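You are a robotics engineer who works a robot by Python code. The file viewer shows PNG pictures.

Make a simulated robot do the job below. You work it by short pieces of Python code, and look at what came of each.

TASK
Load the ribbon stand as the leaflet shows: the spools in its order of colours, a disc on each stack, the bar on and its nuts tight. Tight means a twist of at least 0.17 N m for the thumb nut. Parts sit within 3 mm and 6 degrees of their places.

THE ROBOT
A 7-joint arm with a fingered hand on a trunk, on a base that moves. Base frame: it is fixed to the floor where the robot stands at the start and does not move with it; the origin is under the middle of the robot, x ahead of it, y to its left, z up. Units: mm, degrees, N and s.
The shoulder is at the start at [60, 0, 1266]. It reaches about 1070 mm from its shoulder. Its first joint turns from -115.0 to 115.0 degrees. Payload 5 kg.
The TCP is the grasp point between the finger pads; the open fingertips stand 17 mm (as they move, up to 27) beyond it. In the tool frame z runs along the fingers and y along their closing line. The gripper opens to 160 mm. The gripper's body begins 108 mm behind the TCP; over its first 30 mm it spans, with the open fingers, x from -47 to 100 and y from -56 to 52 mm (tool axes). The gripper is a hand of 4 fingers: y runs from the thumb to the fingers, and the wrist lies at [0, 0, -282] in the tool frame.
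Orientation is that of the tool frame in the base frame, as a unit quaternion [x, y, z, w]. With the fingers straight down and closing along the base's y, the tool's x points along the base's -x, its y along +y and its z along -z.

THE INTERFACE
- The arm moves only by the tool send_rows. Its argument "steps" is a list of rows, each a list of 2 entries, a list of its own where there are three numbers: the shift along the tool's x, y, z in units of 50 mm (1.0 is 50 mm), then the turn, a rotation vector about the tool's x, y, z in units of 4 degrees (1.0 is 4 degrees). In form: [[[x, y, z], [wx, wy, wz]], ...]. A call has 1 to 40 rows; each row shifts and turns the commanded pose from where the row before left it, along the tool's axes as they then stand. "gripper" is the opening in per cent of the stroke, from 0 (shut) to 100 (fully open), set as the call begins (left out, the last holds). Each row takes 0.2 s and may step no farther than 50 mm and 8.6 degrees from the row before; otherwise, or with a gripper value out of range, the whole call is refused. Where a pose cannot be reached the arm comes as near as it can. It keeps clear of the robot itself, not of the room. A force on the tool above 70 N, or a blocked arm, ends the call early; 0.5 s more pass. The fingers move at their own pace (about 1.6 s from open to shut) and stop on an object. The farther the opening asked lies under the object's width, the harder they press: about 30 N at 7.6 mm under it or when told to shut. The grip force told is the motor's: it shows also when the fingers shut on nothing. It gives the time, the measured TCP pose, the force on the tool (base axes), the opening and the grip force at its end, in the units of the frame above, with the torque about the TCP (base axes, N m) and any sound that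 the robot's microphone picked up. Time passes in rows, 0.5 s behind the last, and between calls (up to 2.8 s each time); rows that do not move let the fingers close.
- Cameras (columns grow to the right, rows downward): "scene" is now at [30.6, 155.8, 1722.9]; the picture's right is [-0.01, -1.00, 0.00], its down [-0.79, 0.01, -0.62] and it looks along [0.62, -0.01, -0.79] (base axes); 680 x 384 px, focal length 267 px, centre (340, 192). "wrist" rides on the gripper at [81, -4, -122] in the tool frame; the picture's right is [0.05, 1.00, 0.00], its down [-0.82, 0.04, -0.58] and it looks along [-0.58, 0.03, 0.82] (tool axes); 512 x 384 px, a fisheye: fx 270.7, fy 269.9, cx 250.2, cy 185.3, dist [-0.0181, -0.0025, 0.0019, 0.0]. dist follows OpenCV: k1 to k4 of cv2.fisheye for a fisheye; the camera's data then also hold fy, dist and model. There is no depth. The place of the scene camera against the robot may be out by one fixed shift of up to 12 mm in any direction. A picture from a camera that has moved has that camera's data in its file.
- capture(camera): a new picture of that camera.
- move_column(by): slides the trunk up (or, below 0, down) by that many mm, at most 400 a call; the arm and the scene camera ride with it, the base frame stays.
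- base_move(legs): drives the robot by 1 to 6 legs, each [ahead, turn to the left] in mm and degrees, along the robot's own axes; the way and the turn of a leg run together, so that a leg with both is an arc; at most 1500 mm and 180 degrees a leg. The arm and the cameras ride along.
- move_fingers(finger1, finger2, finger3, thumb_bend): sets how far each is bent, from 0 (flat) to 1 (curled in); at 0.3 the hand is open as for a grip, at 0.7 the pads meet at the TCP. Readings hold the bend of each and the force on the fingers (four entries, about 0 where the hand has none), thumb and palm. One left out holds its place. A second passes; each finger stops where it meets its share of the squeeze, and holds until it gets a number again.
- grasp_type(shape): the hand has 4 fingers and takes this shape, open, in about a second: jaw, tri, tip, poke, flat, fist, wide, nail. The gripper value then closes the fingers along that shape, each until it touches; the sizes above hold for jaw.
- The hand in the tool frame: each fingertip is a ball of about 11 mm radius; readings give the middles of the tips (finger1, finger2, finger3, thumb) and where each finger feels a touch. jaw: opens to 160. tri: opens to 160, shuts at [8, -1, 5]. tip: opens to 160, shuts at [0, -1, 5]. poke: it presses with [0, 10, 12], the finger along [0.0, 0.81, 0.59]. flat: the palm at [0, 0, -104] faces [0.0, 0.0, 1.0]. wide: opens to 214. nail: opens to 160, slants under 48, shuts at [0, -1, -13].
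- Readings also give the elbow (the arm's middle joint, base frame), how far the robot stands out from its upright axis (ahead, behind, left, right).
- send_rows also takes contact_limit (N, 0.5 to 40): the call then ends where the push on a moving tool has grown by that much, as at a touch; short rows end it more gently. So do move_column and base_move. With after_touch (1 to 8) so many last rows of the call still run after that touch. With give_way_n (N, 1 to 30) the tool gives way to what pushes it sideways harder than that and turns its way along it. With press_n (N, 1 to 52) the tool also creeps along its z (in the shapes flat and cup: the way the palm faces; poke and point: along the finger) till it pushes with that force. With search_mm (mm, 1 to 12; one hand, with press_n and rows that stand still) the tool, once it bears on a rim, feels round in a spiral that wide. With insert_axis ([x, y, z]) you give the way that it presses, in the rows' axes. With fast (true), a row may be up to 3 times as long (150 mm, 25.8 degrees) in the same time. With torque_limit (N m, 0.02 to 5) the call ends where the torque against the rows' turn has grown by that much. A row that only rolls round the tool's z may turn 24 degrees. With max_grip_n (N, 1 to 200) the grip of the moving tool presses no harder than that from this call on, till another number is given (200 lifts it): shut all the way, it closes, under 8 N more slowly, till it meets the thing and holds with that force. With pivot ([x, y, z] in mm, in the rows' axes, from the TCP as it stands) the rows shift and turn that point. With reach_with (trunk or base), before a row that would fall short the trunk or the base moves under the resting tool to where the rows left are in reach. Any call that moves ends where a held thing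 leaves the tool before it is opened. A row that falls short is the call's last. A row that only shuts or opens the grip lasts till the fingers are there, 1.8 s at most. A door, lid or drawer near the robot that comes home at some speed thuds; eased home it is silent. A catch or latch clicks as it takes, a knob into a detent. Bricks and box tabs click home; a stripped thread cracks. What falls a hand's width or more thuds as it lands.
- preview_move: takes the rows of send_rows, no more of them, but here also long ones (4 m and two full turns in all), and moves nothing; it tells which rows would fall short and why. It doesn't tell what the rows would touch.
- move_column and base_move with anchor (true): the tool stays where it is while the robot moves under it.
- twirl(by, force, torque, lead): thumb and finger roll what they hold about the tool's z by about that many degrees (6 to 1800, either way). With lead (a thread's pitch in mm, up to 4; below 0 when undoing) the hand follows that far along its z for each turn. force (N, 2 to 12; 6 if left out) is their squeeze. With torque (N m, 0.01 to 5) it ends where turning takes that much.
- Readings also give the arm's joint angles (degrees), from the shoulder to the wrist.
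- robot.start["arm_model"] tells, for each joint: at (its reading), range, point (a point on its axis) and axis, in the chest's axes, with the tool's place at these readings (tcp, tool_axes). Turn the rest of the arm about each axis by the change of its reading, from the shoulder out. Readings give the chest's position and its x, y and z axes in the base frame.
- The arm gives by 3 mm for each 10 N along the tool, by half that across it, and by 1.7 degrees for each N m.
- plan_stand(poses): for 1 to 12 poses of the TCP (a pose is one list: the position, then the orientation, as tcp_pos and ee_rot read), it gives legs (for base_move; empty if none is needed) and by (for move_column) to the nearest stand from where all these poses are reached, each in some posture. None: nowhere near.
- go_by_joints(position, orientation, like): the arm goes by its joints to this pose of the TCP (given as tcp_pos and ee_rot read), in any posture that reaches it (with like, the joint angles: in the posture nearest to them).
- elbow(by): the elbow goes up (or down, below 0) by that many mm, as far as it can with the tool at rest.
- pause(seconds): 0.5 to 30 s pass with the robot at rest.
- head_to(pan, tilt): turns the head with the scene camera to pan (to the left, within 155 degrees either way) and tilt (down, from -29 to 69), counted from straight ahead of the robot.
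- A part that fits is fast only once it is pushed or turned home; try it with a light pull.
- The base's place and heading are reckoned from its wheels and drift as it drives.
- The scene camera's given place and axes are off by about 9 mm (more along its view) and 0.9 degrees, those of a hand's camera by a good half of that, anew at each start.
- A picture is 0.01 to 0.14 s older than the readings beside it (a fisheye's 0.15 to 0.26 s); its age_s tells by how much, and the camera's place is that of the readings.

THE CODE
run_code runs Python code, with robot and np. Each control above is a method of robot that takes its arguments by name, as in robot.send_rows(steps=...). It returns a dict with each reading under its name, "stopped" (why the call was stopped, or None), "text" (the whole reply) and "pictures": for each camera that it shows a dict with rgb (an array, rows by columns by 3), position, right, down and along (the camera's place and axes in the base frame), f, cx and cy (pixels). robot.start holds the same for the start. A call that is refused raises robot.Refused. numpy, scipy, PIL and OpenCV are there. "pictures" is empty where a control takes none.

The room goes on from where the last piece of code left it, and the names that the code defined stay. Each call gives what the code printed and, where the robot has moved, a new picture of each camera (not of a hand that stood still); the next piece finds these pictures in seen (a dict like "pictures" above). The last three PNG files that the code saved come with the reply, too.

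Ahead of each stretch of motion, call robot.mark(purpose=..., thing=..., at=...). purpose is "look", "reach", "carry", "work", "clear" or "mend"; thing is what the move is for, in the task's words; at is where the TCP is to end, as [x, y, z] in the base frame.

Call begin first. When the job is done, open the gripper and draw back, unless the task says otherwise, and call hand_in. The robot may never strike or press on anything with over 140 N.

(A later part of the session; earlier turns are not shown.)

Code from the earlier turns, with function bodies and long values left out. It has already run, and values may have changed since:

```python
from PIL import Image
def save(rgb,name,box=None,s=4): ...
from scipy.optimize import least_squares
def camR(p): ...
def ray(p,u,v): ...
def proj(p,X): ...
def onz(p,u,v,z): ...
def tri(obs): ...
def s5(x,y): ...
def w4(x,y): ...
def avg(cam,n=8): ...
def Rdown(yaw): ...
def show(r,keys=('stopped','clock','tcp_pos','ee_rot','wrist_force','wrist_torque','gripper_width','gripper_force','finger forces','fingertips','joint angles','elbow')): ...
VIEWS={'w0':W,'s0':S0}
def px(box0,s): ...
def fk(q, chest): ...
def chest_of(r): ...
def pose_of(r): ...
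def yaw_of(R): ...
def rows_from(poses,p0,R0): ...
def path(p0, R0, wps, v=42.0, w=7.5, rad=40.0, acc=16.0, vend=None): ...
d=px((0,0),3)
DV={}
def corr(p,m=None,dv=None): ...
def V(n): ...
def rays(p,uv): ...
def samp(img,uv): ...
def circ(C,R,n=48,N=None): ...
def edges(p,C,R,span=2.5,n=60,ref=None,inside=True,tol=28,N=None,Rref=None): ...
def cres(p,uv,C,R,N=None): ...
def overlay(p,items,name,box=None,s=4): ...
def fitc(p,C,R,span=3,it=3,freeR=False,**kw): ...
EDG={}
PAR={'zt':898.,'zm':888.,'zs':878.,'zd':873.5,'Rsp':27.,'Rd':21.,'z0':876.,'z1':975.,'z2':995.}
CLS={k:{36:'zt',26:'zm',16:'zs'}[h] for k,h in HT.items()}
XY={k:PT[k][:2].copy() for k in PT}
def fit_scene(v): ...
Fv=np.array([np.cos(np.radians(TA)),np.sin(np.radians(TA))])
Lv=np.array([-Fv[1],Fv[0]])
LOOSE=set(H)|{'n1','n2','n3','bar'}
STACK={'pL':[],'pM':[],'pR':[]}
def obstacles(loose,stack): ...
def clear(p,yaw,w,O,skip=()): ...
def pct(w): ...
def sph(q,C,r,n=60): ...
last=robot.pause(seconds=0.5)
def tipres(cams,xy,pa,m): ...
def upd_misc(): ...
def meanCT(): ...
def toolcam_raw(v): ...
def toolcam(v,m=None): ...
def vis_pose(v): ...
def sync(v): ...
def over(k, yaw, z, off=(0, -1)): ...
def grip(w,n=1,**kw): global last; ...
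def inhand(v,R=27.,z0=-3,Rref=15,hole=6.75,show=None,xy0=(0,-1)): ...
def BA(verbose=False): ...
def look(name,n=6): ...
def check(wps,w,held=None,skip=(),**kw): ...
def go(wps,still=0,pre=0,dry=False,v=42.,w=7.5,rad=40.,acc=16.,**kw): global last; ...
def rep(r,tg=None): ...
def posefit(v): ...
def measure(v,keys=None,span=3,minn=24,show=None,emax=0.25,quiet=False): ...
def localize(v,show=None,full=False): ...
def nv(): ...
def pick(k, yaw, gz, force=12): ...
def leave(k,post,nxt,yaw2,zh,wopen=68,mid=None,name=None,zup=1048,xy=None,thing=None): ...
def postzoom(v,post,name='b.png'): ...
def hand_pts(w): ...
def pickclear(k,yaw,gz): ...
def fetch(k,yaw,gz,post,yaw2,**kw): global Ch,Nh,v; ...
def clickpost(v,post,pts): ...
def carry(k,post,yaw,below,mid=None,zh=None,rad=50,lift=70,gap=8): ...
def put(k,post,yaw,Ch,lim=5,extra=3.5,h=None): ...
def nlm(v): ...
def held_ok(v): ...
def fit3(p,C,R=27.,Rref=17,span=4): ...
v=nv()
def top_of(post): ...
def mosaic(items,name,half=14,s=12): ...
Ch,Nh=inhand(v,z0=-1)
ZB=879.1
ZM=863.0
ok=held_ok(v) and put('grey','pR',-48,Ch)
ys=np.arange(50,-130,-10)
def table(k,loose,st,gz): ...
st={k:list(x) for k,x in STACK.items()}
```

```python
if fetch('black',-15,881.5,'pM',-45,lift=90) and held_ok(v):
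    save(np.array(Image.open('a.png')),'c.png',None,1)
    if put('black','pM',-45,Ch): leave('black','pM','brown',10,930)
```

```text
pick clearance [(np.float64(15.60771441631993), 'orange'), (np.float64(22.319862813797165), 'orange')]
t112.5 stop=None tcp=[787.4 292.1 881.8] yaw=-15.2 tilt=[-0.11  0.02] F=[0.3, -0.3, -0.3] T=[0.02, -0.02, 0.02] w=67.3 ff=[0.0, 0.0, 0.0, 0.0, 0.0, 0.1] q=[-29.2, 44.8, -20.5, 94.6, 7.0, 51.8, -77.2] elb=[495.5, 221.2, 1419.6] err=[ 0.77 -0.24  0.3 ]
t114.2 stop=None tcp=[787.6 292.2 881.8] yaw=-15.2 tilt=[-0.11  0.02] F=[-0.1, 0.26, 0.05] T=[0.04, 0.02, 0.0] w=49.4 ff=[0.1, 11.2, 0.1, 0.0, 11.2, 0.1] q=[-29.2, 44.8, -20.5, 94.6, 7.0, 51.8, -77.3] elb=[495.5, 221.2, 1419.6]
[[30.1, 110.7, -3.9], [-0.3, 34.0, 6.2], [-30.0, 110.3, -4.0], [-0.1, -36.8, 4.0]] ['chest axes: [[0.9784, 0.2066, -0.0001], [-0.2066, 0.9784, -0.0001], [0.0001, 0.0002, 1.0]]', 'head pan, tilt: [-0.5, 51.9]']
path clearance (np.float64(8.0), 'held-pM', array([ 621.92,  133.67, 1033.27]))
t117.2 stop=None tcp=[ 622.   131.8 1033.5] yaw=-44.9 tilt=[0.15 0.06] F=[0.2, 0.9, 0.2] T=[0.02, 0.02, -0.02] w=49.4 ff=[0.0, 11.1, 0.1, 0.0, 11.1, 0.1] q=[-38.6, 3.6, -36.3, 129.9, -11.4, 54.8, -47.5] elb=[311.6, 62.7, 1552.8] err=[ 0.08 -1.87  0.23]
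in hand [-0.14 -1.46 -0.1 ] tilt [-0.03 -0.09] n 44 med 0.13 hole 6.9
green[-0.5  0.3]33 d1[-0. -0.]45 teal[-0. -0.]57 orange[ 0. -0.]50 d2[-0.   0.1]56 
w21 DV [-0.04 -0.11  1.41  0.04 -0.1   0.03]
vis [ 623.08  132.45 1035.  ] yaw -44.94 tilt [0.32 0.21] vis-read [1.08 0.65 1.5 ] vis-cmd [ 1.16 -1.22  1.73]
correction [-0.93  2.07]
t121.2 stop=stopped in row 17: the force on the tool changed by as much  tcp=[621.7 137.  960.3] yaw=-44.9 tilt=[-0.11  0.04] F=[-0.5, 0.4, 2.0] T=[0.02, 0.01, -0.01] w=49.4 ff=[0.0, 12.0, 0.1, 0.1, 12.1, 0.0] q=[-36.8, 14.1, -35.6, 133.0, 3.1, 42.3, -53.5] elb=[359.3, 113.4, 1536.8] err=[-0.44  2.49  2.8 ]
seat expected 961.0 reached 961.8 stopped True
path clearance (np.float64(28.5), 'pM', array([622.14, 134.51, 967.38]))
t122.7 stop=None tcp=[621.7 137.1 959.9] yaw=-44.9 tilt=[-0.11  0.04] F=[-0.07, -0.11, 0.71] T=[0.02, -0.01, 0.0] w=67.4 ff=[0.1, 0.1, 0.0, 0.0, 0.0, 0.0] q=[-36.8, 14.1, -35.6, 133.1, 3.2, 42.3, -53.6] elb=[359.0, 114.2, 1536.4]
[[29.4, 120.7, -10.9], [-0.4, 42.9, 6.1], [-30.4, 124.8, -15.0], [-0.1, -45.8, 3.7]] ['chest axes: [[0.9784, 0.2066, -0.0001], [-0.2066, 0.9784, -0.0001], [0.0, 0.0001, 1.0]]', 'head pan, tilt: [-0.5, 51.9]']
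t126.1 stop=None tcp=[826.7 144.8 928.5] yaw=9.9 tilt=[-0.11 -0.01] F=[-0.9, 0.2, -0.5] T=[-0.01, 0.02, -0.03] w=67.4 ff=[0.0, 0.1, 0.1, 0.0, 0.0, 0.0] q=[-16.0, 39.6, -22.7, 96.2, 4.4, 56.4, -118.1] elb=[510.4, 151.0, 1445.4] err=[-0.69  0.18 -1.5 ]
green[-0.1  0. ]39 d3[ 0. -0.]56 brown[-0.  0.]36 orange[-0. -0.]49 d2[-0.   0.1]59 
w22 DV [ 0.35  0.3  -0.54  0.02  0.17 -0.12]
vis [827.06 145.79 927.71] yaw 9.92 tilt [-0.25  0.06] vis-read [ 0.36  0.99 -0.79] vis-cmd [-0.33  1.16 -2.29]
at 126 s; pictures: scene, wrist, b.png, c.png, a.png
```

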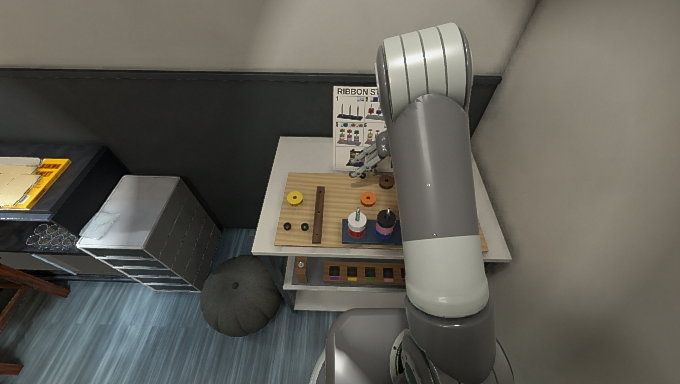

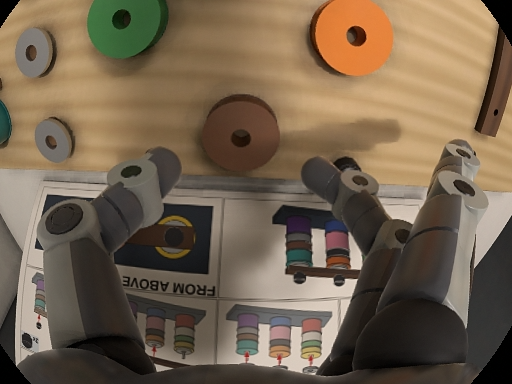

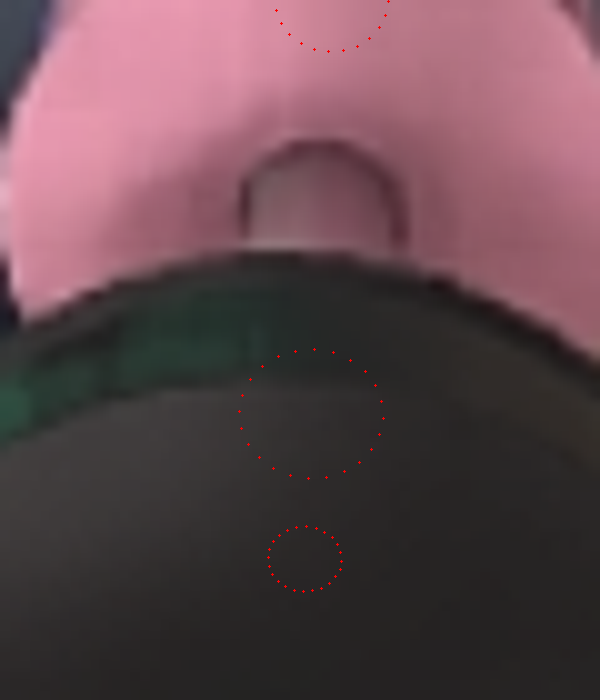

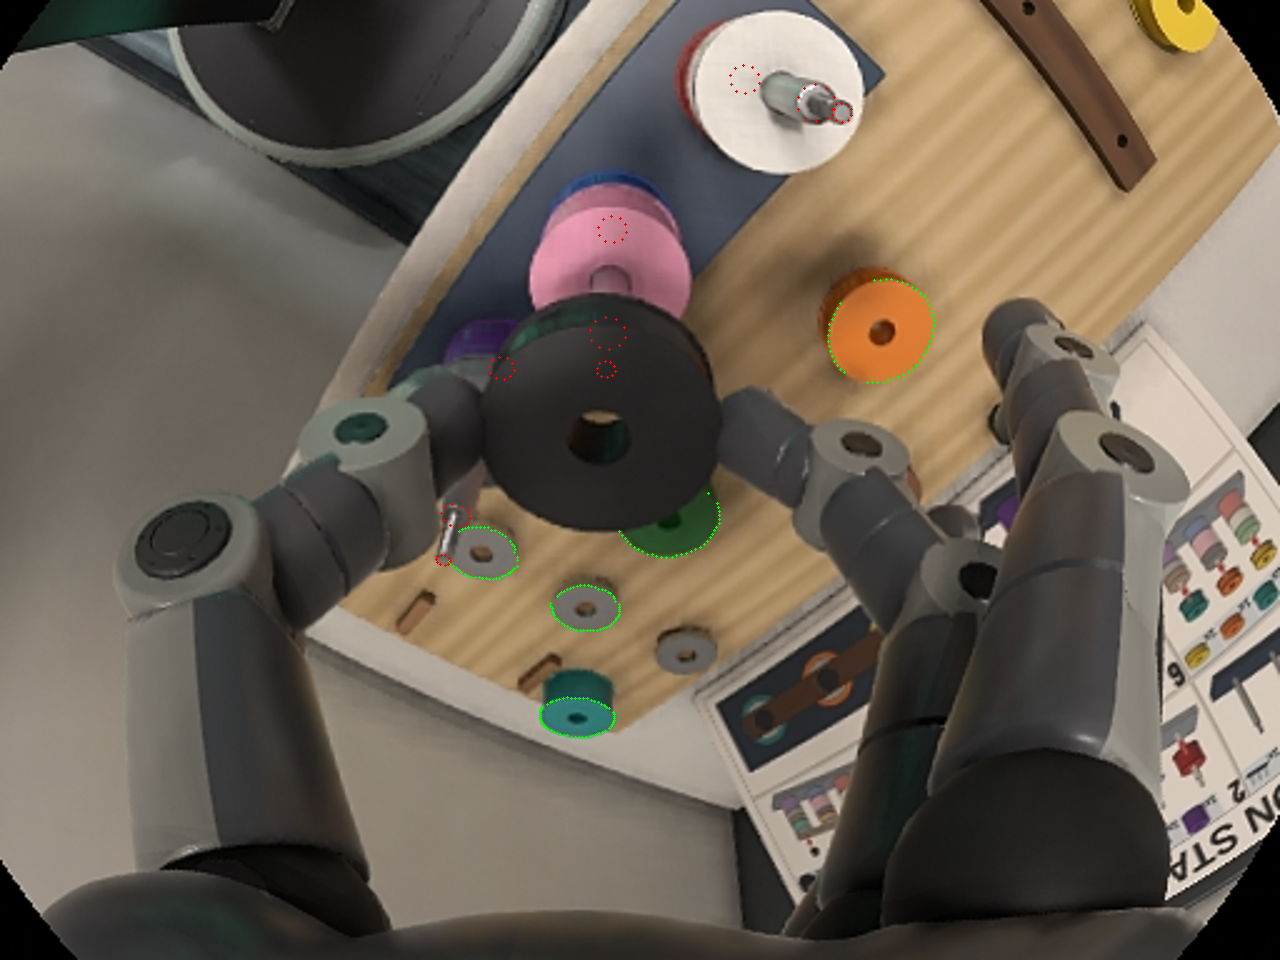

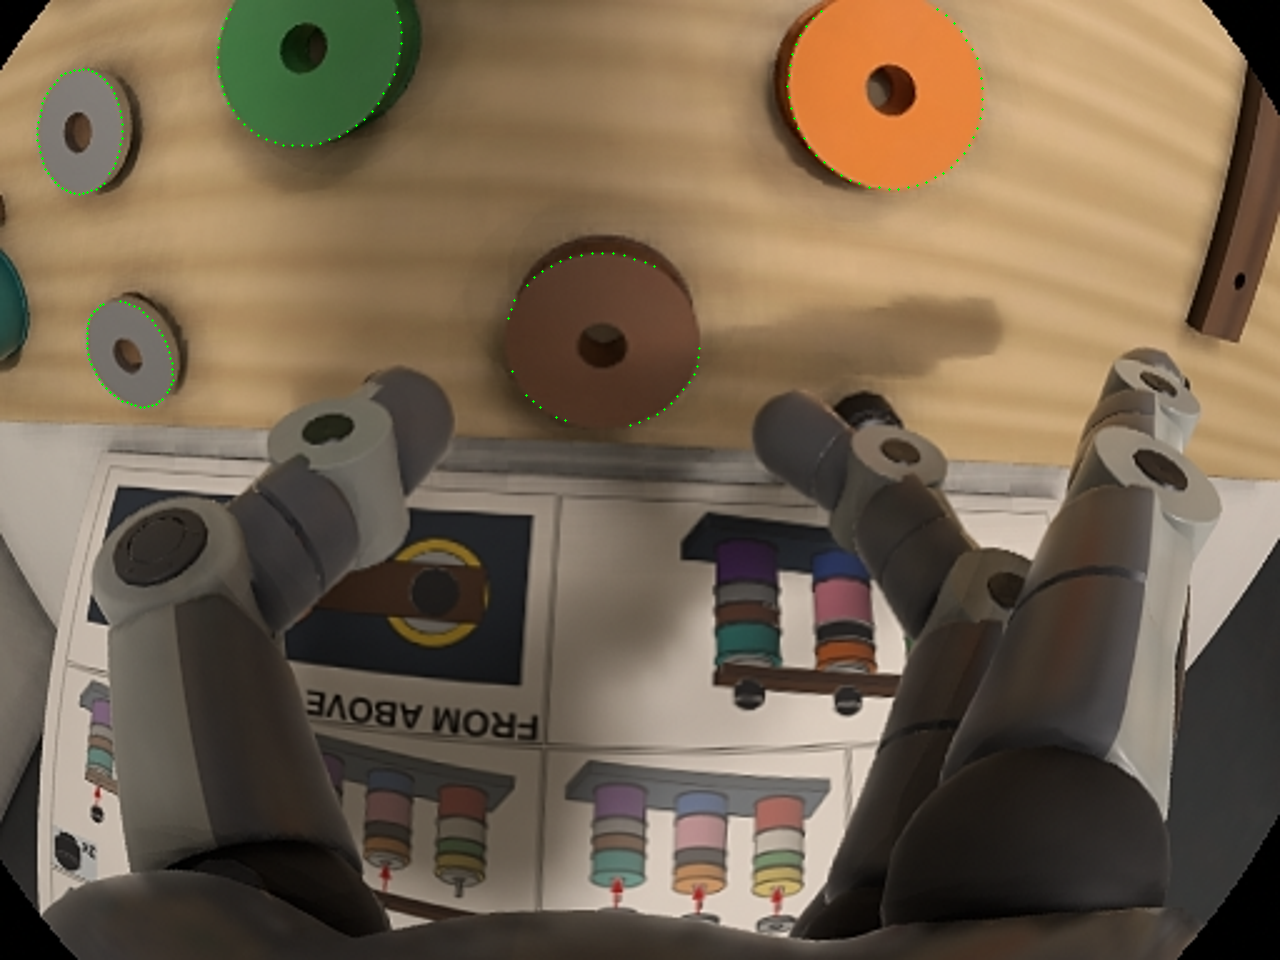

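```python
print([(y,round(min(pickclear('brown',y,881.5))[0],1)) for y in(5,8,10,12,14,16,18)])
if fetch('brown',12,881.5,'pR',-45,lift=80) and held_ok(v):
    save(np.array(Image.open('a.png')),'c.png',None,1)
    if put('brown','pR',-45,Ch): leave('brown','pR','green',-45,930)
```

```text
[(5, np.float64(6.5)), (8, np.float64(5.7)), (10, np.float64(5.7)), (12, np.float64(6.1)), (14, np.float64(6.9)), (16, np.float64(8.0)), (18, np.float64(9.5))]
pick clearance [(np.float64(14.561023750947832), 'n3'), (np.float64(6.134794503063761), 'n3')]
t127.2 stop=None tcp=[829.3 144.1 881. ] yaw=12.0 tilt=[-0.01  0.11] F=[0.0, 0.1, 0.0] T=[-0.02, 0.0, -0.01] w=67.4 ff=[0.0, 0.0, 0.0, 0.1, 0.1, 0.1] q=[-14.0, 43.7, -20.0, 96.5, 6.8, 50.6, -119.1] elb=[531.5, 150.9, 1426.4] err=[ 1.94 -0.52 -0.5 ]
t128.7 stop=None tcp=[829.1 144.  881.2] yaw=12.0 tilt=[-0.01  0.11] F=[-0.2, -0.25, 0.1] T=[-0.02, 0.0, 0.0] w=49.1 ff=[0.0, 10.6, 0.0, 0.0, 10.5, 0.0] q=[-14.0, 43.6, -20.0, 96.6, 6.9, 50.5, -119.1] elb=[531.5, 150.9, 1426.4]
[[30.6, 111.2, -3.8], [-0.2, 33.5, 6.1], [-29.4, 113.5, -5.8], [1.2, -37.6, 4.2]] ['chest axes: [[0.9784, 0.2066, -0.0001], [-0.2066, 0.9784, -0.0001], [0.0001, 0.0001, 1.0]]', 'head pan, tilt: [-0.5, 51.9]']
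path clearance (np.float64(8.0), 'held-pR', array([ 636.39,   50.  , 1033.27]))
t132.2 stop=None tcp=[ 636.1   48.6 1033.3] yaw=-45.0 tilt=[ 0.11 -0.04] F=[-0.2, -0.1, 0.0] T=[0.01, -0.02, 0.0] w=49.1 ff=[0.0, 10.8, 0.1, 0.0, 10.8, 0.1] q=[-30.8, 4.4, -41.7, 129.5, -10.6, 55.1, -61.4] elb=[322.0, 54.8, 1555.0] err=[-0.29 -1.4   0.03]
in hand [-0.52 -0.9   0.31] tilt [ 0.13 -0.5 ] n 43 med 0.11 hole 6.87
d3[-0.3  0. ]55 teal[-0.  0.]57 orange[-0.  0.]60 d2[ 0.3 -0.1]40 
w23 DV [ 0.1  -0.45  0.34 -0.01 -0.14 -0.1 ]
vis [ 636.74   48.9  1033.51] yaw -45.02 tilt [0.07 0.07] vis-read [0.64 0.3  0.21] vis-cmd [ 0.36 -1.1   0.24]
correction [-0.8   1.83]
t136.6 stop=stopped in row 18: the force on the tool changed by as much  tcp=[634.4  50.3 953. ] yaw=-45.0 tilt=[ 0.11 -0.04] F=[0.6, 0.0, 1.8] T=[-0.01, -0.02, -0.01] w=49.5 ff=[0.0, 12.1, 0.1, 0.0, 12.0, 0.0] q=[-27.1, 16.0, -39.5, 133.4, 7.1, 41.1, -69.6] elb=[381.2, 98.8, 1533.9] err=[-1.55 -0.42  3.09]
seat expected 953.4 reached 953.2 stopped True
path clearance (np.float64(28.3), 'pR', array([ 673.85,   50.76, 1040.03]))
t138.1 stop=None tcp=[634.3  50.4 952.5] yaw=-45.0 tilt=[ 0.11 -0.04] F=[-0.03, -0.03, 0.84] T=[0.0, 0.01, -0.01] w=67.9 ff=[0.1, 0.1, 0.0, 0.1, 0.0, 0.0] q=[-27.0, 16.1, -39.4, 133.4, 7.2, 41.1, -69.7] elb=[385.2, 100.7, 1534.0]
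[[30.5, 122.6, -13.5], [-0.1, 43.8, 6.6], [-30.4, 124.0, -14.0], [-0.4, -46.7, 4.4]] ['chest axes: [[0.9784, 0.2066, -0.0001], [-0.2066, 0.9784, -0.0001], [0.0, 0.0001, 1.0]]', 'head pan, tilt: [-0.5, 51.9]']
t140.4 stop=None tcp=[759.2  51.8 930.9] yaw=-45.0 tilt=[0. 0.] F=[-0.3, 1.1, -0.2] T=[0.02, 0.02, 0.0] w=68.0 ff=[0.0, 0.0, 0.0, 0.0, 0.1, 0.0] q=[-17.8, 33.0, -33.8, 112.0, 13.4, 49.9, -77.8] elb=[478.9, 131.4, 1478.9] err=[0.96 0.96 0.9 ]
green[ 0. -0.]55 d3[0. 0.]60 teal[-0.  0.]57 d2[-0.1  0.1]56 
w24 DV [-0.31 -0.65  0.21 -0.12  0.14  0.07]
vis [759.19  51.08 930.89] yaw -44.98 tilt [-0.26  0.  ] vis-read [-0.01 -0.72 -0.01] vis-cmd [0.96 0.24 0.89]
at 140 s; pictures: scene, wrist, b.png, c.png, a.png
```

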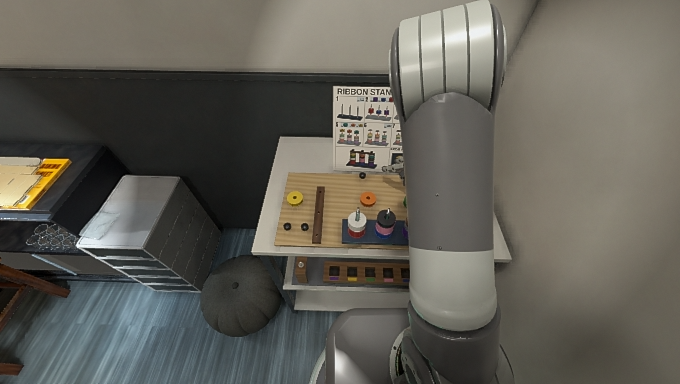

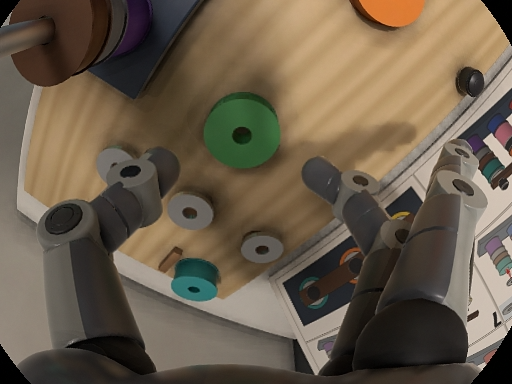

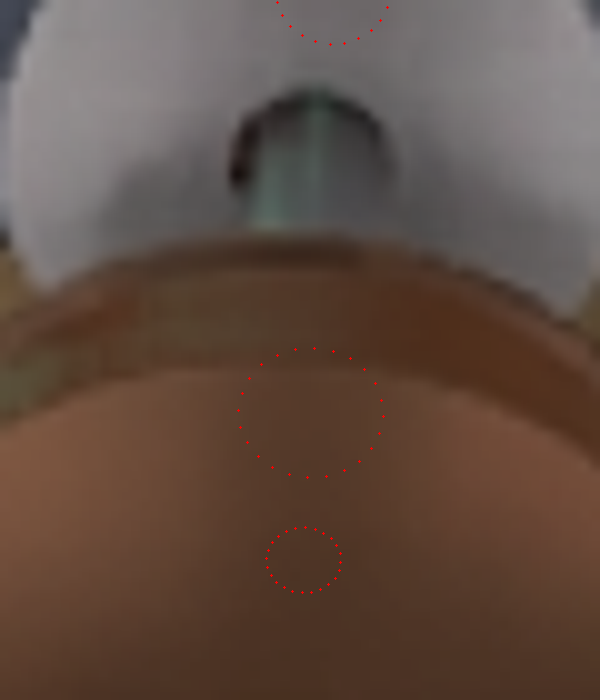

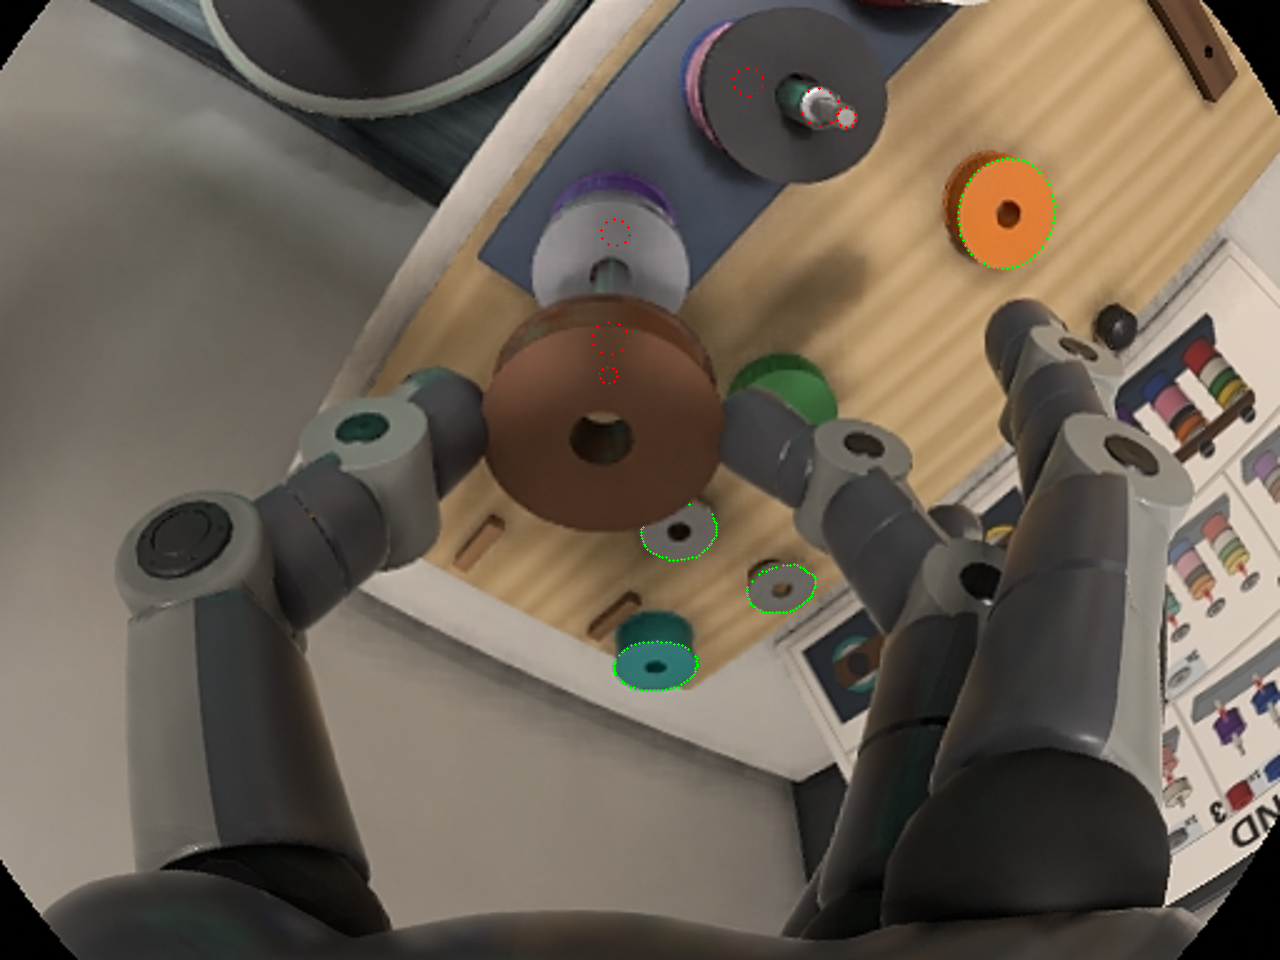

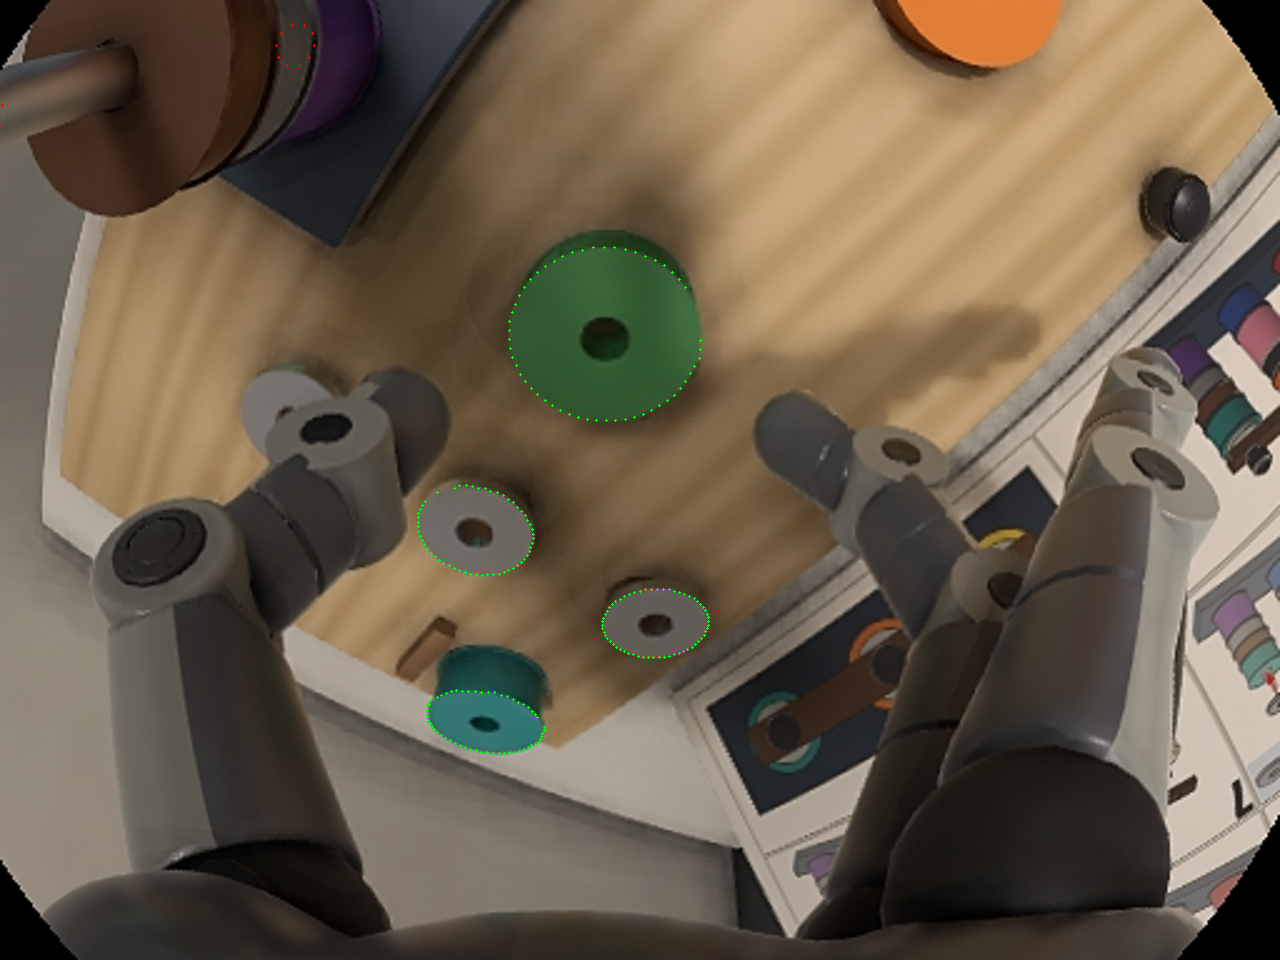

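```python
LAND={}  # post -> landmark key of its present top
def measure(v,keys=None,span=3,minn=24,show=None,emax=0.25,quiet=False):
    it=[]; msg=''
    for k in (keys or [k for k in LOOSE if k in CLS]+[STACK[p][-1]+'@' for p in STACK if STACK[p] and STACK[p][-1]+'@' in XY]):
        C=np.r_[XY[k],PAR[CLS[k]]]; isd=k[0]=='d'; t='d' if isd else 'sp'; at=k[-1]=='@'
        EDG.pop((v,k,t),None)
        uv=proj(V(v),C)[0]
        if not(5<uv[0]<507 and 5<uv[1]<340): continue
        C1,R,e_uv,e=fitc(V(v),C,PAR['R'+t],span=span,Rref=(14 if isd else 20) if at else (12 if isd else 15),freeR=True)
        if len(e_uv)<(34 if at else minn): continue
        ok=e<emax and abs(R-PAR['R'+t])<0.6
        if not at:
            C2,R2,uv2,e2=fitc(V(v),C1,6.7,span=1.5,it=2,inside=False,Rref=12 if isd else 15)
            ok=ok and len(uv2)>25 and np.linalg.norm(C2-C1)<1.0
        if ok: EDG[v,k,t]=e_uv; it.append((e_uv,(0,255,0))); msg+=f'{k}{np.round((C1-C)[:2],1)}{len(e_uv)} '
    if not quiet: print(msg)
    for p_ in ('pL','pM','pR'):
        for z,r_ in(('z1',5),('z2',2.1)): it.append((proj(V(v),circ(np.r_[XY[p_],PAR[z]],r_,10)),(255,0,0)))
    if show: overlay(V(v),it,show,None,2.5)
def learn(v):
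    if nlm(v)<3: return
    for p in STACK:
        if not STACK[p] or STACK[p][-1]+'@' in XY: continue
        k=STACK[p][-1]; isd=k[0]=='d'; C=np.r_[XY[p],top_of(p)]; uv=proj(V(v),C)[0]
        if not(20<uv[0]<490 and 15<uv[1]<330): continue
        C1,R,e_uv,e=fitc(V(v),C,21 if isd else 27,span=4,Rref=14 if isd else 20,freeR=True)
        if len(e_uv)>=45 and e<0.2 and abs(R-(21 if isd else 27))<0.5 and np.linalg.norm(C1-C)<2.5:
            XY[k+'@']=C1[:2]; CLS[k+'@']='z'+k; PAR['z'+k]=C[2]; print('learned',k,(C1-C)[:2],round(R,2))
def localize(v,show=None,full=False):
    measure(v,span=5,quiet=True); posefit(v); measure(v,span=2,quiet=True); posefit(v)
    if full: BA()
    measure(v,span=2,show=show); learn(v); print(v,'DV',DV[v])
learn('w23')
if fetch('green',-45,881.5,'pL',-40,lift=90) and held_ok(v):
    save(np.array(Image.open('a.png')),'c.png',None,1)
    if put('green','pL',-40,Ch): leave('green','pL','yellow',-40,930)
```

```text
pick clearance [(np.float64(30.901267817952146), 'd1'), (np.float64(32.13673047163707), 'pR')]
t141.7 stop=None tcp=[757.4  51.9 880.8] yaw=-45.0 tilt=[0.15 0.06] F=[0.7, 0.3, 2.7] T=[0.11, -0.1, 0.04] w=67.9 ff=[0.0, 2.9, 0.0, 0.0, 0.0, 0.1] q=[-14.5, 37.8, -29.6, 112.8, 19.1, 43.2, -78.9] elb=[503.6, 132.1, 1455.8] err=[-0.84  1.06 -0.7 ]
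t142.6 stop=None tcp=[757.5  51.5 880.9] yaw=-45.0 tilt=[ 0.11 -0.04] F=[-0.09, 0.22, 3.44] T=[-0.02, 0.02, -0.04] w=54.8 ff=[0.0, 1.5, 0.0, 0.1, 2.6, 0.0] q=[-14.6, 37.8, -29.7, 112.8, 19.0, 43.2, -78.8] elb=[504.9, 136.6, 1451.7]
[[30.0, 121.0, -12.1], [0.3, 37.8, 6.7], [-30.0, 123.8, -15.1], [-0.1, -39.2, 3.4]] ['chest axes: [[0.9784, 0.2065, 0.0002], [-0.2065, 0.9784, -0.0001], [-0.0002, 0.0, 1.0]]', 'head pan, tilt: [-0.5, 51.9]']
at 143 s; pictures: scene, wrist
```

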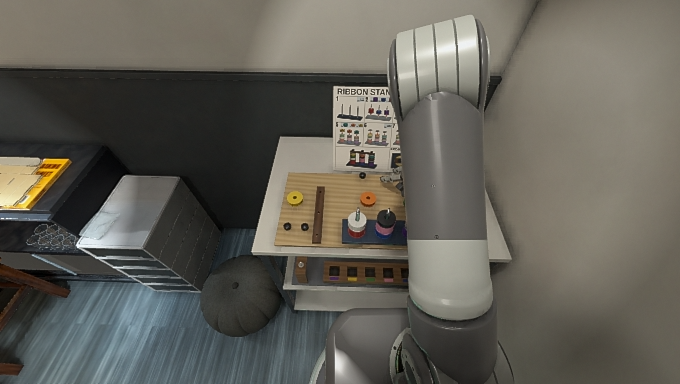

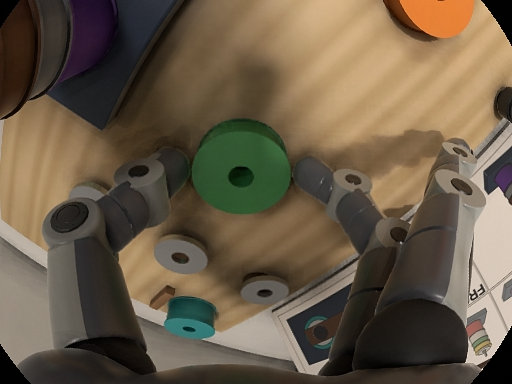

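```python
grip(0,n=4,max_grip_n=12); print(last.get('touch'))
```

```text
t143.9 stop=None tcp=[757.4  51.4 880.8] yaw=-45.0 tilt=[-0.04 -0.11] F=[-0.2, -0.65, 3.87] T=[-0.05, 0.04, 0.01] w=49.3 ff=[0.0, 11.9, 0.1, 0.0, 13.3, 0.1] q=[-14.7, 37.8, -29.8, 112.7, 18.9, 43.3, -78.8] elb=[504.9, 136.6, 1451.7]
[[30.6, 107.7, -2.2], [-0.4, 35.1, 6.6], [-30.0, 104.3, 0.0], [0.0, -36.4, 4.5]] ['chest axes: [[0.9784, 0.2066, 0.0001], [-0.2066, 0.9784, -0.0001], [-0.0002, 0.0, 1.0]]', 'head pan, tilt: [-0.5, 51.9]']
[None, [0.5, 27.7, 7.2], None, [0.6, -29.6, 5.8]]
at 144 s; pictures: scene, wrist
```

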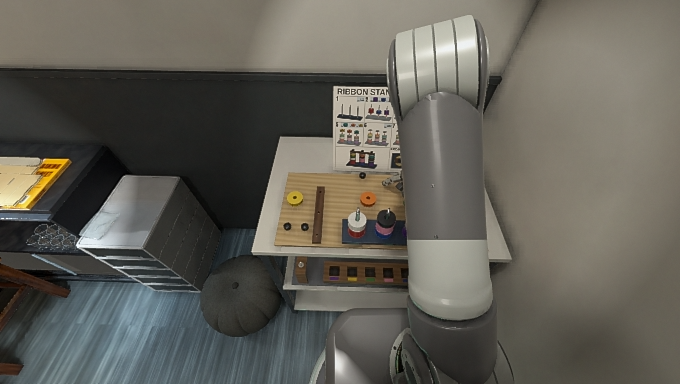

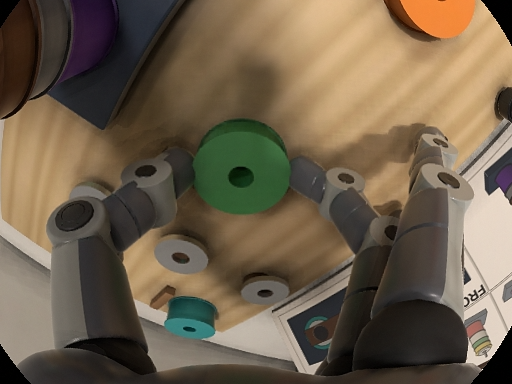

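```python
def pick(k,yaw,gz,force=12):
    go([(over(k,yaw,gz),yaw)],v=25,acc=12)
    grip(0,max_grip_n=force)
    if min(last['finger forces'][1],last['finger forces'][4])<5: grip(0,n=2)
    return last['finger forces'][1]>4 and last['finger forces'][4]>4
def bring(k,gz,post,yaw2,**kw):
    global Ch,Nh,v
    below=gz-ZM
    robot.mark(purpose='carry',thing=k+' spool',at=[*XY[post],top_of(post)+below])
    wps,c=carry(k,post,yaw2,below,**kw)
    if c<1.5: return False
    go(wps,still=1,rad=kw.get('rad',50)); v=nv(); look(v); Ch,Nh=inhand(v,z0=gz-PAR[CLS[k]]); localize(v,show='c.png'); sync(v); return True
def fetch(k,yaw,gz,post,yaw2,**kw):
    pc=pickclear(k,yaw,gz); print('pick clearance',pc)
    if min(pc)[0]<1.5: return False
    return pick(k,yaw,gz) and bring(k,gz,post,yaw2,**kw)
if bring('green',881.5,'pL',-40,lift=90) and held_ok(v):
    if put('green','pL',-40,Ch): leave('green','pL','yellow',-40,930)
```

```text
path clearance (np.float64(8.0), 'held-pL', array([ 607.28,  217.45, 1033.27]))
t145.6 stop=stopped in row 7: the held thing left the tool; the commande tcp=[ 736.9   74.6 1024.9] yaw=-43.7 tilt=[0.28 0.38] F=[0.6, -0.2, 0.1] T=[0.06, 0.0, -0.02] w=20.6 ff=[0.0, 0.1, 0.1, 0.0, 0.1, 0.0] q=[-26.9, 20.7, -39.9, 113.6, 1.4, 59.7, -72.6] elb=[404.3, 118.4, 1521.6] err=[ 129.62 -142.85   -8.37]
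in hand [-2.77 -1.58 -1.13] tilt [-1.23 -0.77] n 5 med 0.02 hole 6.75
d3[0.1 0.1]49 
w25 DV [-0.06 -0.47 -0.05 -0.04  0.03 -0.04]
vis [ 736.05   75.32 1024.93] yaw -43.53 tilt [0.63 0.27] vis-read [-0.85  0.72  0.03] vis-cmd [ 128.77 -142.13    0.03]
at 146 s; pictures: scene, wrist, c.png
```

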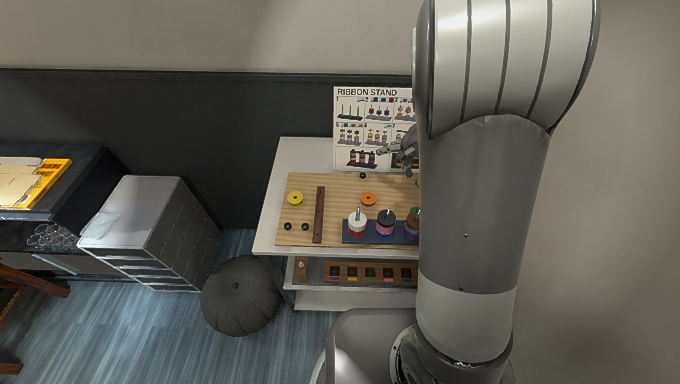

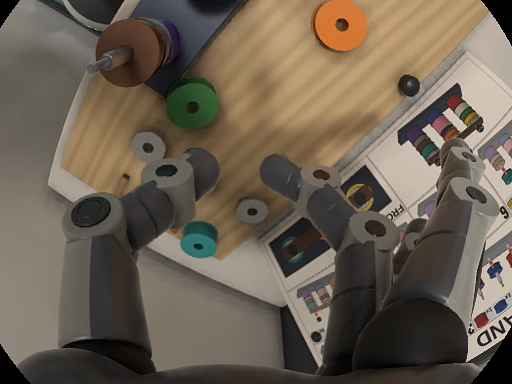

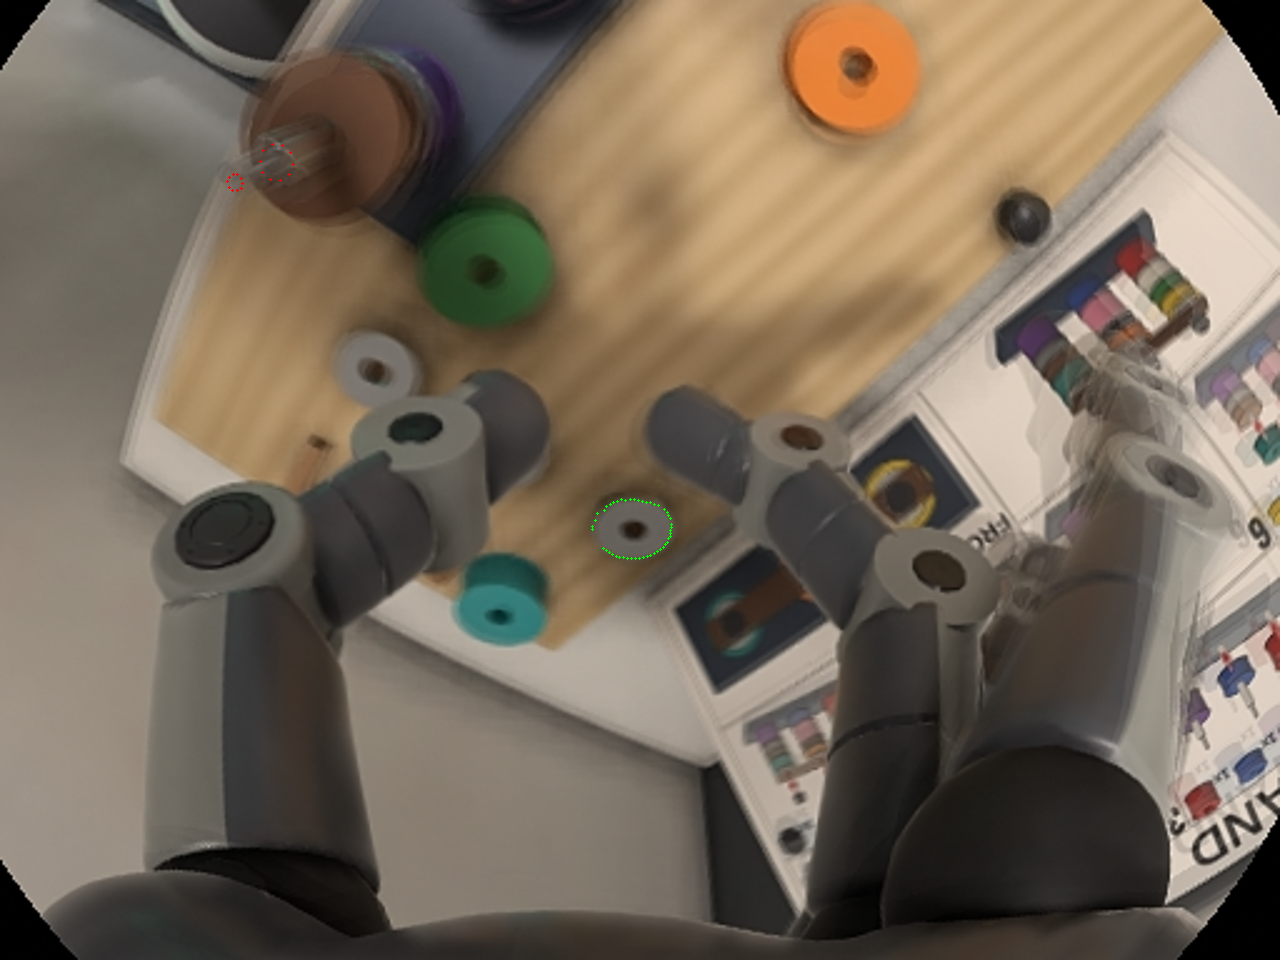

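```python
print(last['text'])
del VIEWS['w25']; DV.pop('w25',None)
for k in [k for k in EDG if k[0]=='w25']: del EDG[k]
last=robot.pause(seconds=0.5); rep(last); print(last['fingertips'],last['bend'])
v=nv(); look(v,8); localize(v,show='a.png')
C0=onz(V(v),192,106,PAR['zs']); print(C0, fit3(V(v),C0,Rref=15), fitc(V(v),C0,27,freeR=True)[:2])
save(VIEWS[v]['rgb'],'b.png',(80,0,260,180),6)
```

```text
clock: 145.6
tcp_pos: [736.9, 74.6, 1024.9]
ee_rot: [0.372, 0.928, 0.004, 0.001]
wrist_force: [0.6, -0.2, 0.1]
wrist_torque: [0.06, 0.0, -0.02]
gripper_width: 20.6
gripper_force: 0.0
shape: tip
bend: [0.04, 0.65, 0.02, 0.64]
finger forces: [0.0, 0.1, 0.1, 0.0, 0.1, 0.0]
fingertips: [[29.4, 122.8, -13.4], [0.1, 20.3, 6.4], [-30.3, 123.5, -13.5], [-0.9, -24.0, 4.4]]
joint angles: [-26.9, 20.7, -39.9, 113.6, 1.4, 59.7, -72.6]
elbow: [404.3, 118.4, 1521.6]
joints allow a turn about the tool's z of: [340.0, -110.0]
trunk travel left (down, up): [-779.0, 211.0]
robot x, y, heading: [197.3, 20.3, 11.9]
stands out: [672.0, 302.0, 345.0, 345.0]
chest position: [204.6, 21.0, 1169.7]
chest axes: [[0.9785, 0.2065, -0.0014], [-0.2065, 0.9785, 0.0007], [0.0015, -0.0004, 1.0]]
head pan, tilt: [-0.5, 51.8]
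stopped in row 7: the held thing left the tool; the commanded pose is now the measured one
t146.7 stop=None tcp=[ 736.1   74.9 1024.3] yaw=-43.5 tilt=[0.49 0.3 ] F=[-0.2, 0.47, 0.03] T=[0.03, -0.01, -0.01] w=0.0 ff=[0.0, 0.1, 0.0, 0.1, 0.0, 0.0] q=[-26.9, 20.8, -39.9, 113.6, 1.4, 59.5, -72.6] elb=[401.6, 116.3, 1518.4]
[[30.5, 125.2, -15.4], [-0.6, 9.6, 6.4], [-30.1, 124.0, -14.1], [0.6, -10.5, 3.3]] [0.02, 0.7, 0.02, 0.7]
d1[-0. -0.]60 teal[-0.  0.]59 orange[ 0. -0.]52 
learned brown [-0.36 -0.53] 26.97
w26 DV [-0.81 -0.26 -0.53  0.04  0.01 -0.  ]
[707.43  27.54 880.84] (array([710.66,  17.22, 864.08]), np.int64(40), np.float64(0.47)) (array([708.65,  24.69, 880.84]), np.float64(25.90168624362255))
at 147 s; pictures: scene, wrist, a.png, b.png
```

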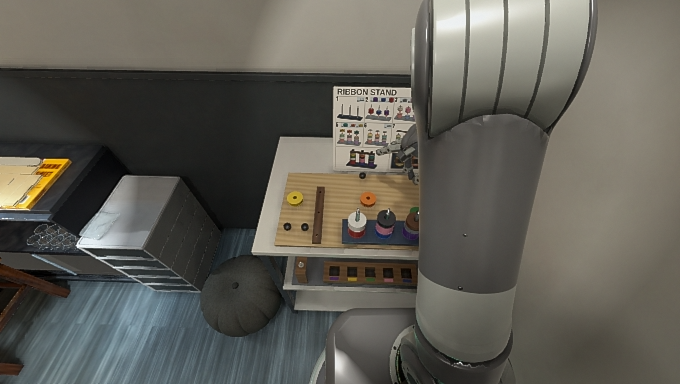

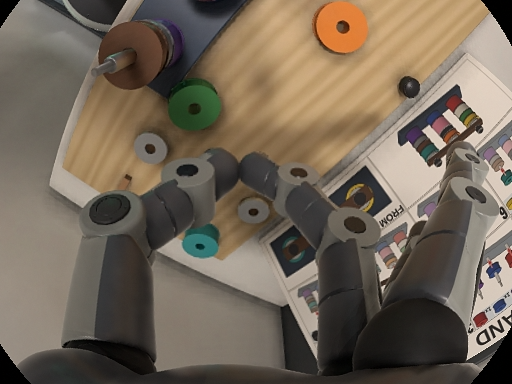

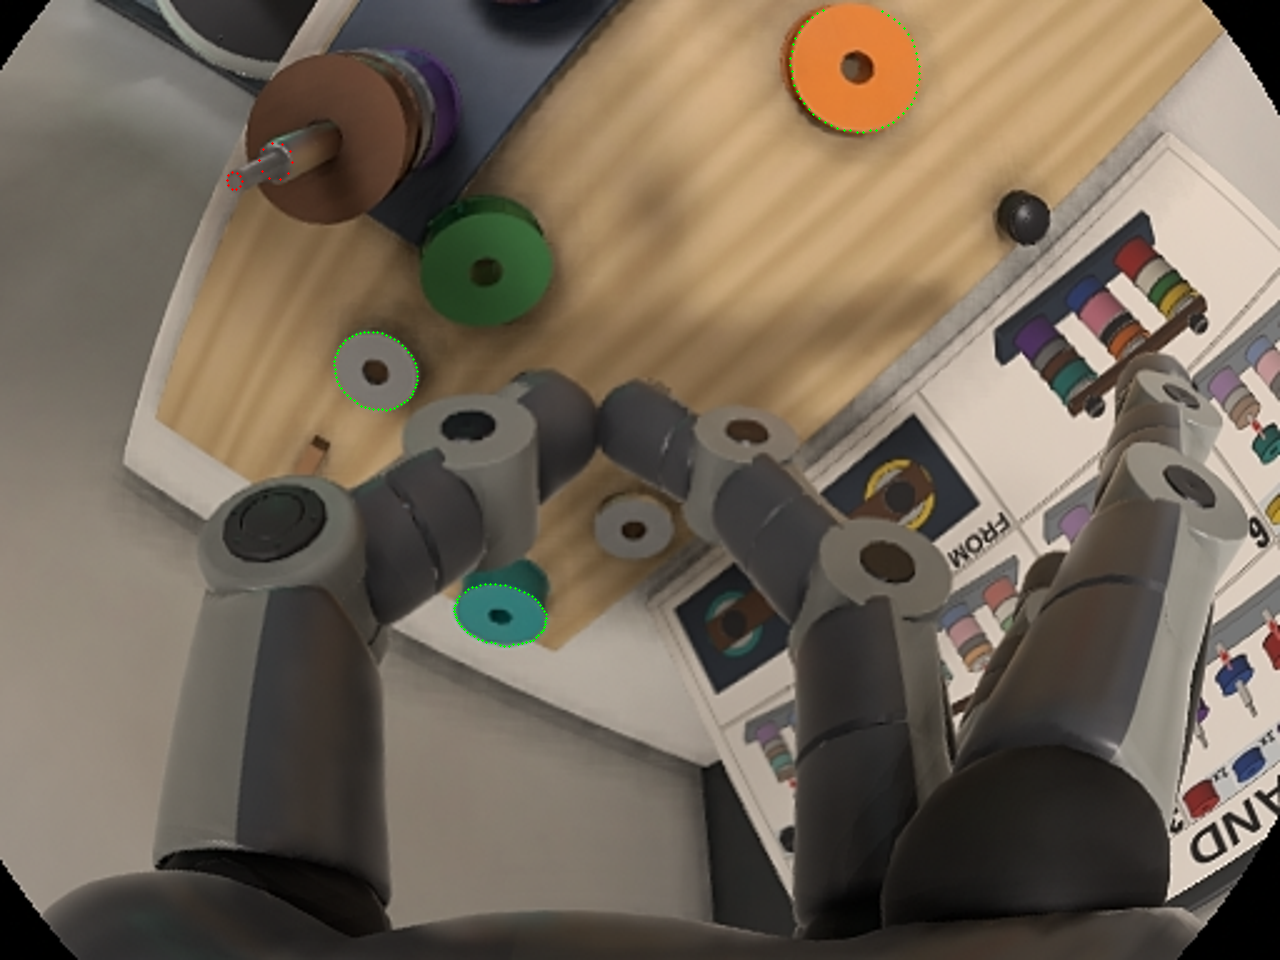

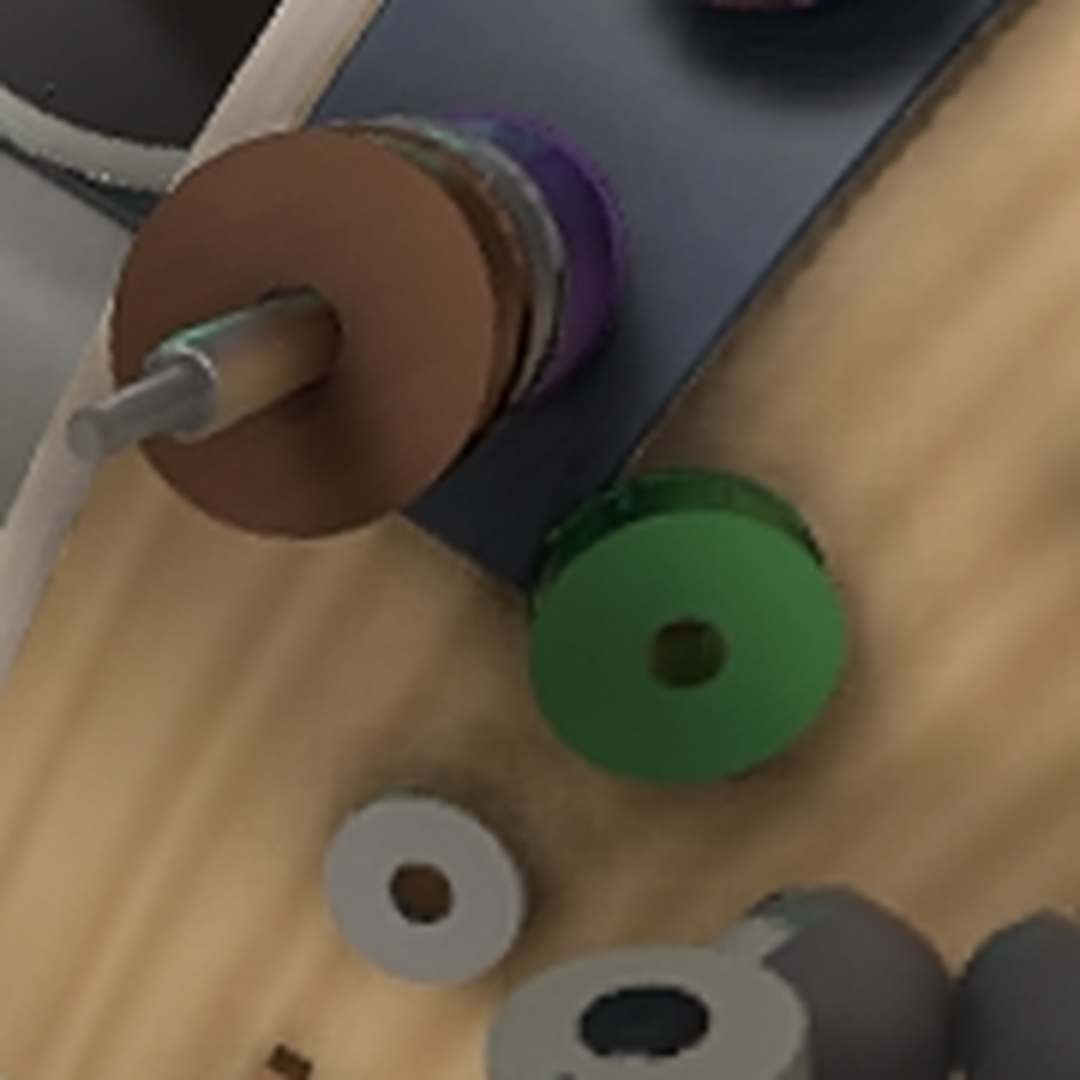

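```python
def fit5(p,C,N,R=27.,Rref=15,hole=6.8,tol=40):
    C=np.array(C,float); N=np.array(N,float); N/=np.linalg.norm(N)
    for it,span in enumerate((5,3,2,1.5)):
        uv=edges(p,C,R,span=span,n=90,N=N,Rref=Rref,tol=tol); uh=edges(p,C,hole,span=min(span,2),n=30,N=N,Rref=Rref,inside=False,tol=tol)
        def f(x):
            n=np.r_[x[3:5],1]; n/=np.linalg.norm(n)
            return np.r_[cres(p,uv,x[:3],R,n),cres(p,uh,x[:3],hole,n)]
        s=least_squares(f,np.r_[C,N[:2]/N[2]],loss='cauchy',f_scale=0.3); C=s.x[:3]; N=np.r_[s.x[3:5],1]; N/=np.linalg.norm(N)
    e=np.abs(s.fun); return C,N,(e<0.6).sum(),np.median(e),uv
G0=onz(V(v),*px((80,0),6)(688,653),888)
res=[]
for n0 in([0.3,0,1],[0,0.3,1],[0,-0.3,1],[-0.3,0,1],[0,0,1]):
    C,N,n_,e,uv=fit5(V(v),G0,n0); res.append((C,N,n_,e,uv)); print(C,N,np.degrees(np.arccos(N[2])).round(1),n_,round(e,3))
for vv,uv in(('w2',d(466,175)),('w2',d(1106,218)),('w24',px((0,0),2.5)(338,246)),('w2',d(1133,32))): X=onz(V(vv),*uv,ZB); print(X,(X[:2]-XY['pM'])@Fv,(X[:2]-XY['pM'])@Lv)
S=avg('scene',4); save(S['rgb'],'a.png',(380,190,440,250),12)
```

```text
[709.86  30.21 888.78] [0.32 0.06 0.95] 18.8 110 0.115
[709.87  30.2  888.72] [0.32 0.06 0.95] 18.9 110 0.104
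[709.88  30.17 888.66] [0.32 0.06 0.95] 18.9 110 0.104
[709.87  30.21 888.75] [0.32 0.06 0.95] 18.9 111 0.102
[709.86  30.21 888.78] [0.32 0.06 0.95] 18.8 110 0.111
[683.7   13.98 879.1 ] 41.761053584419194 -128.13611017498138
[638.69 267.85 879.1 ] 39.60559873113596 129.68909485860934
[684.42  14.76 879.1 ] 42.59511728365011 -127.48600570998994
[558.87 252.91 879.1 ] -41.59319047256316 128.22968048318378
at 147 s; pictures: a.png
```

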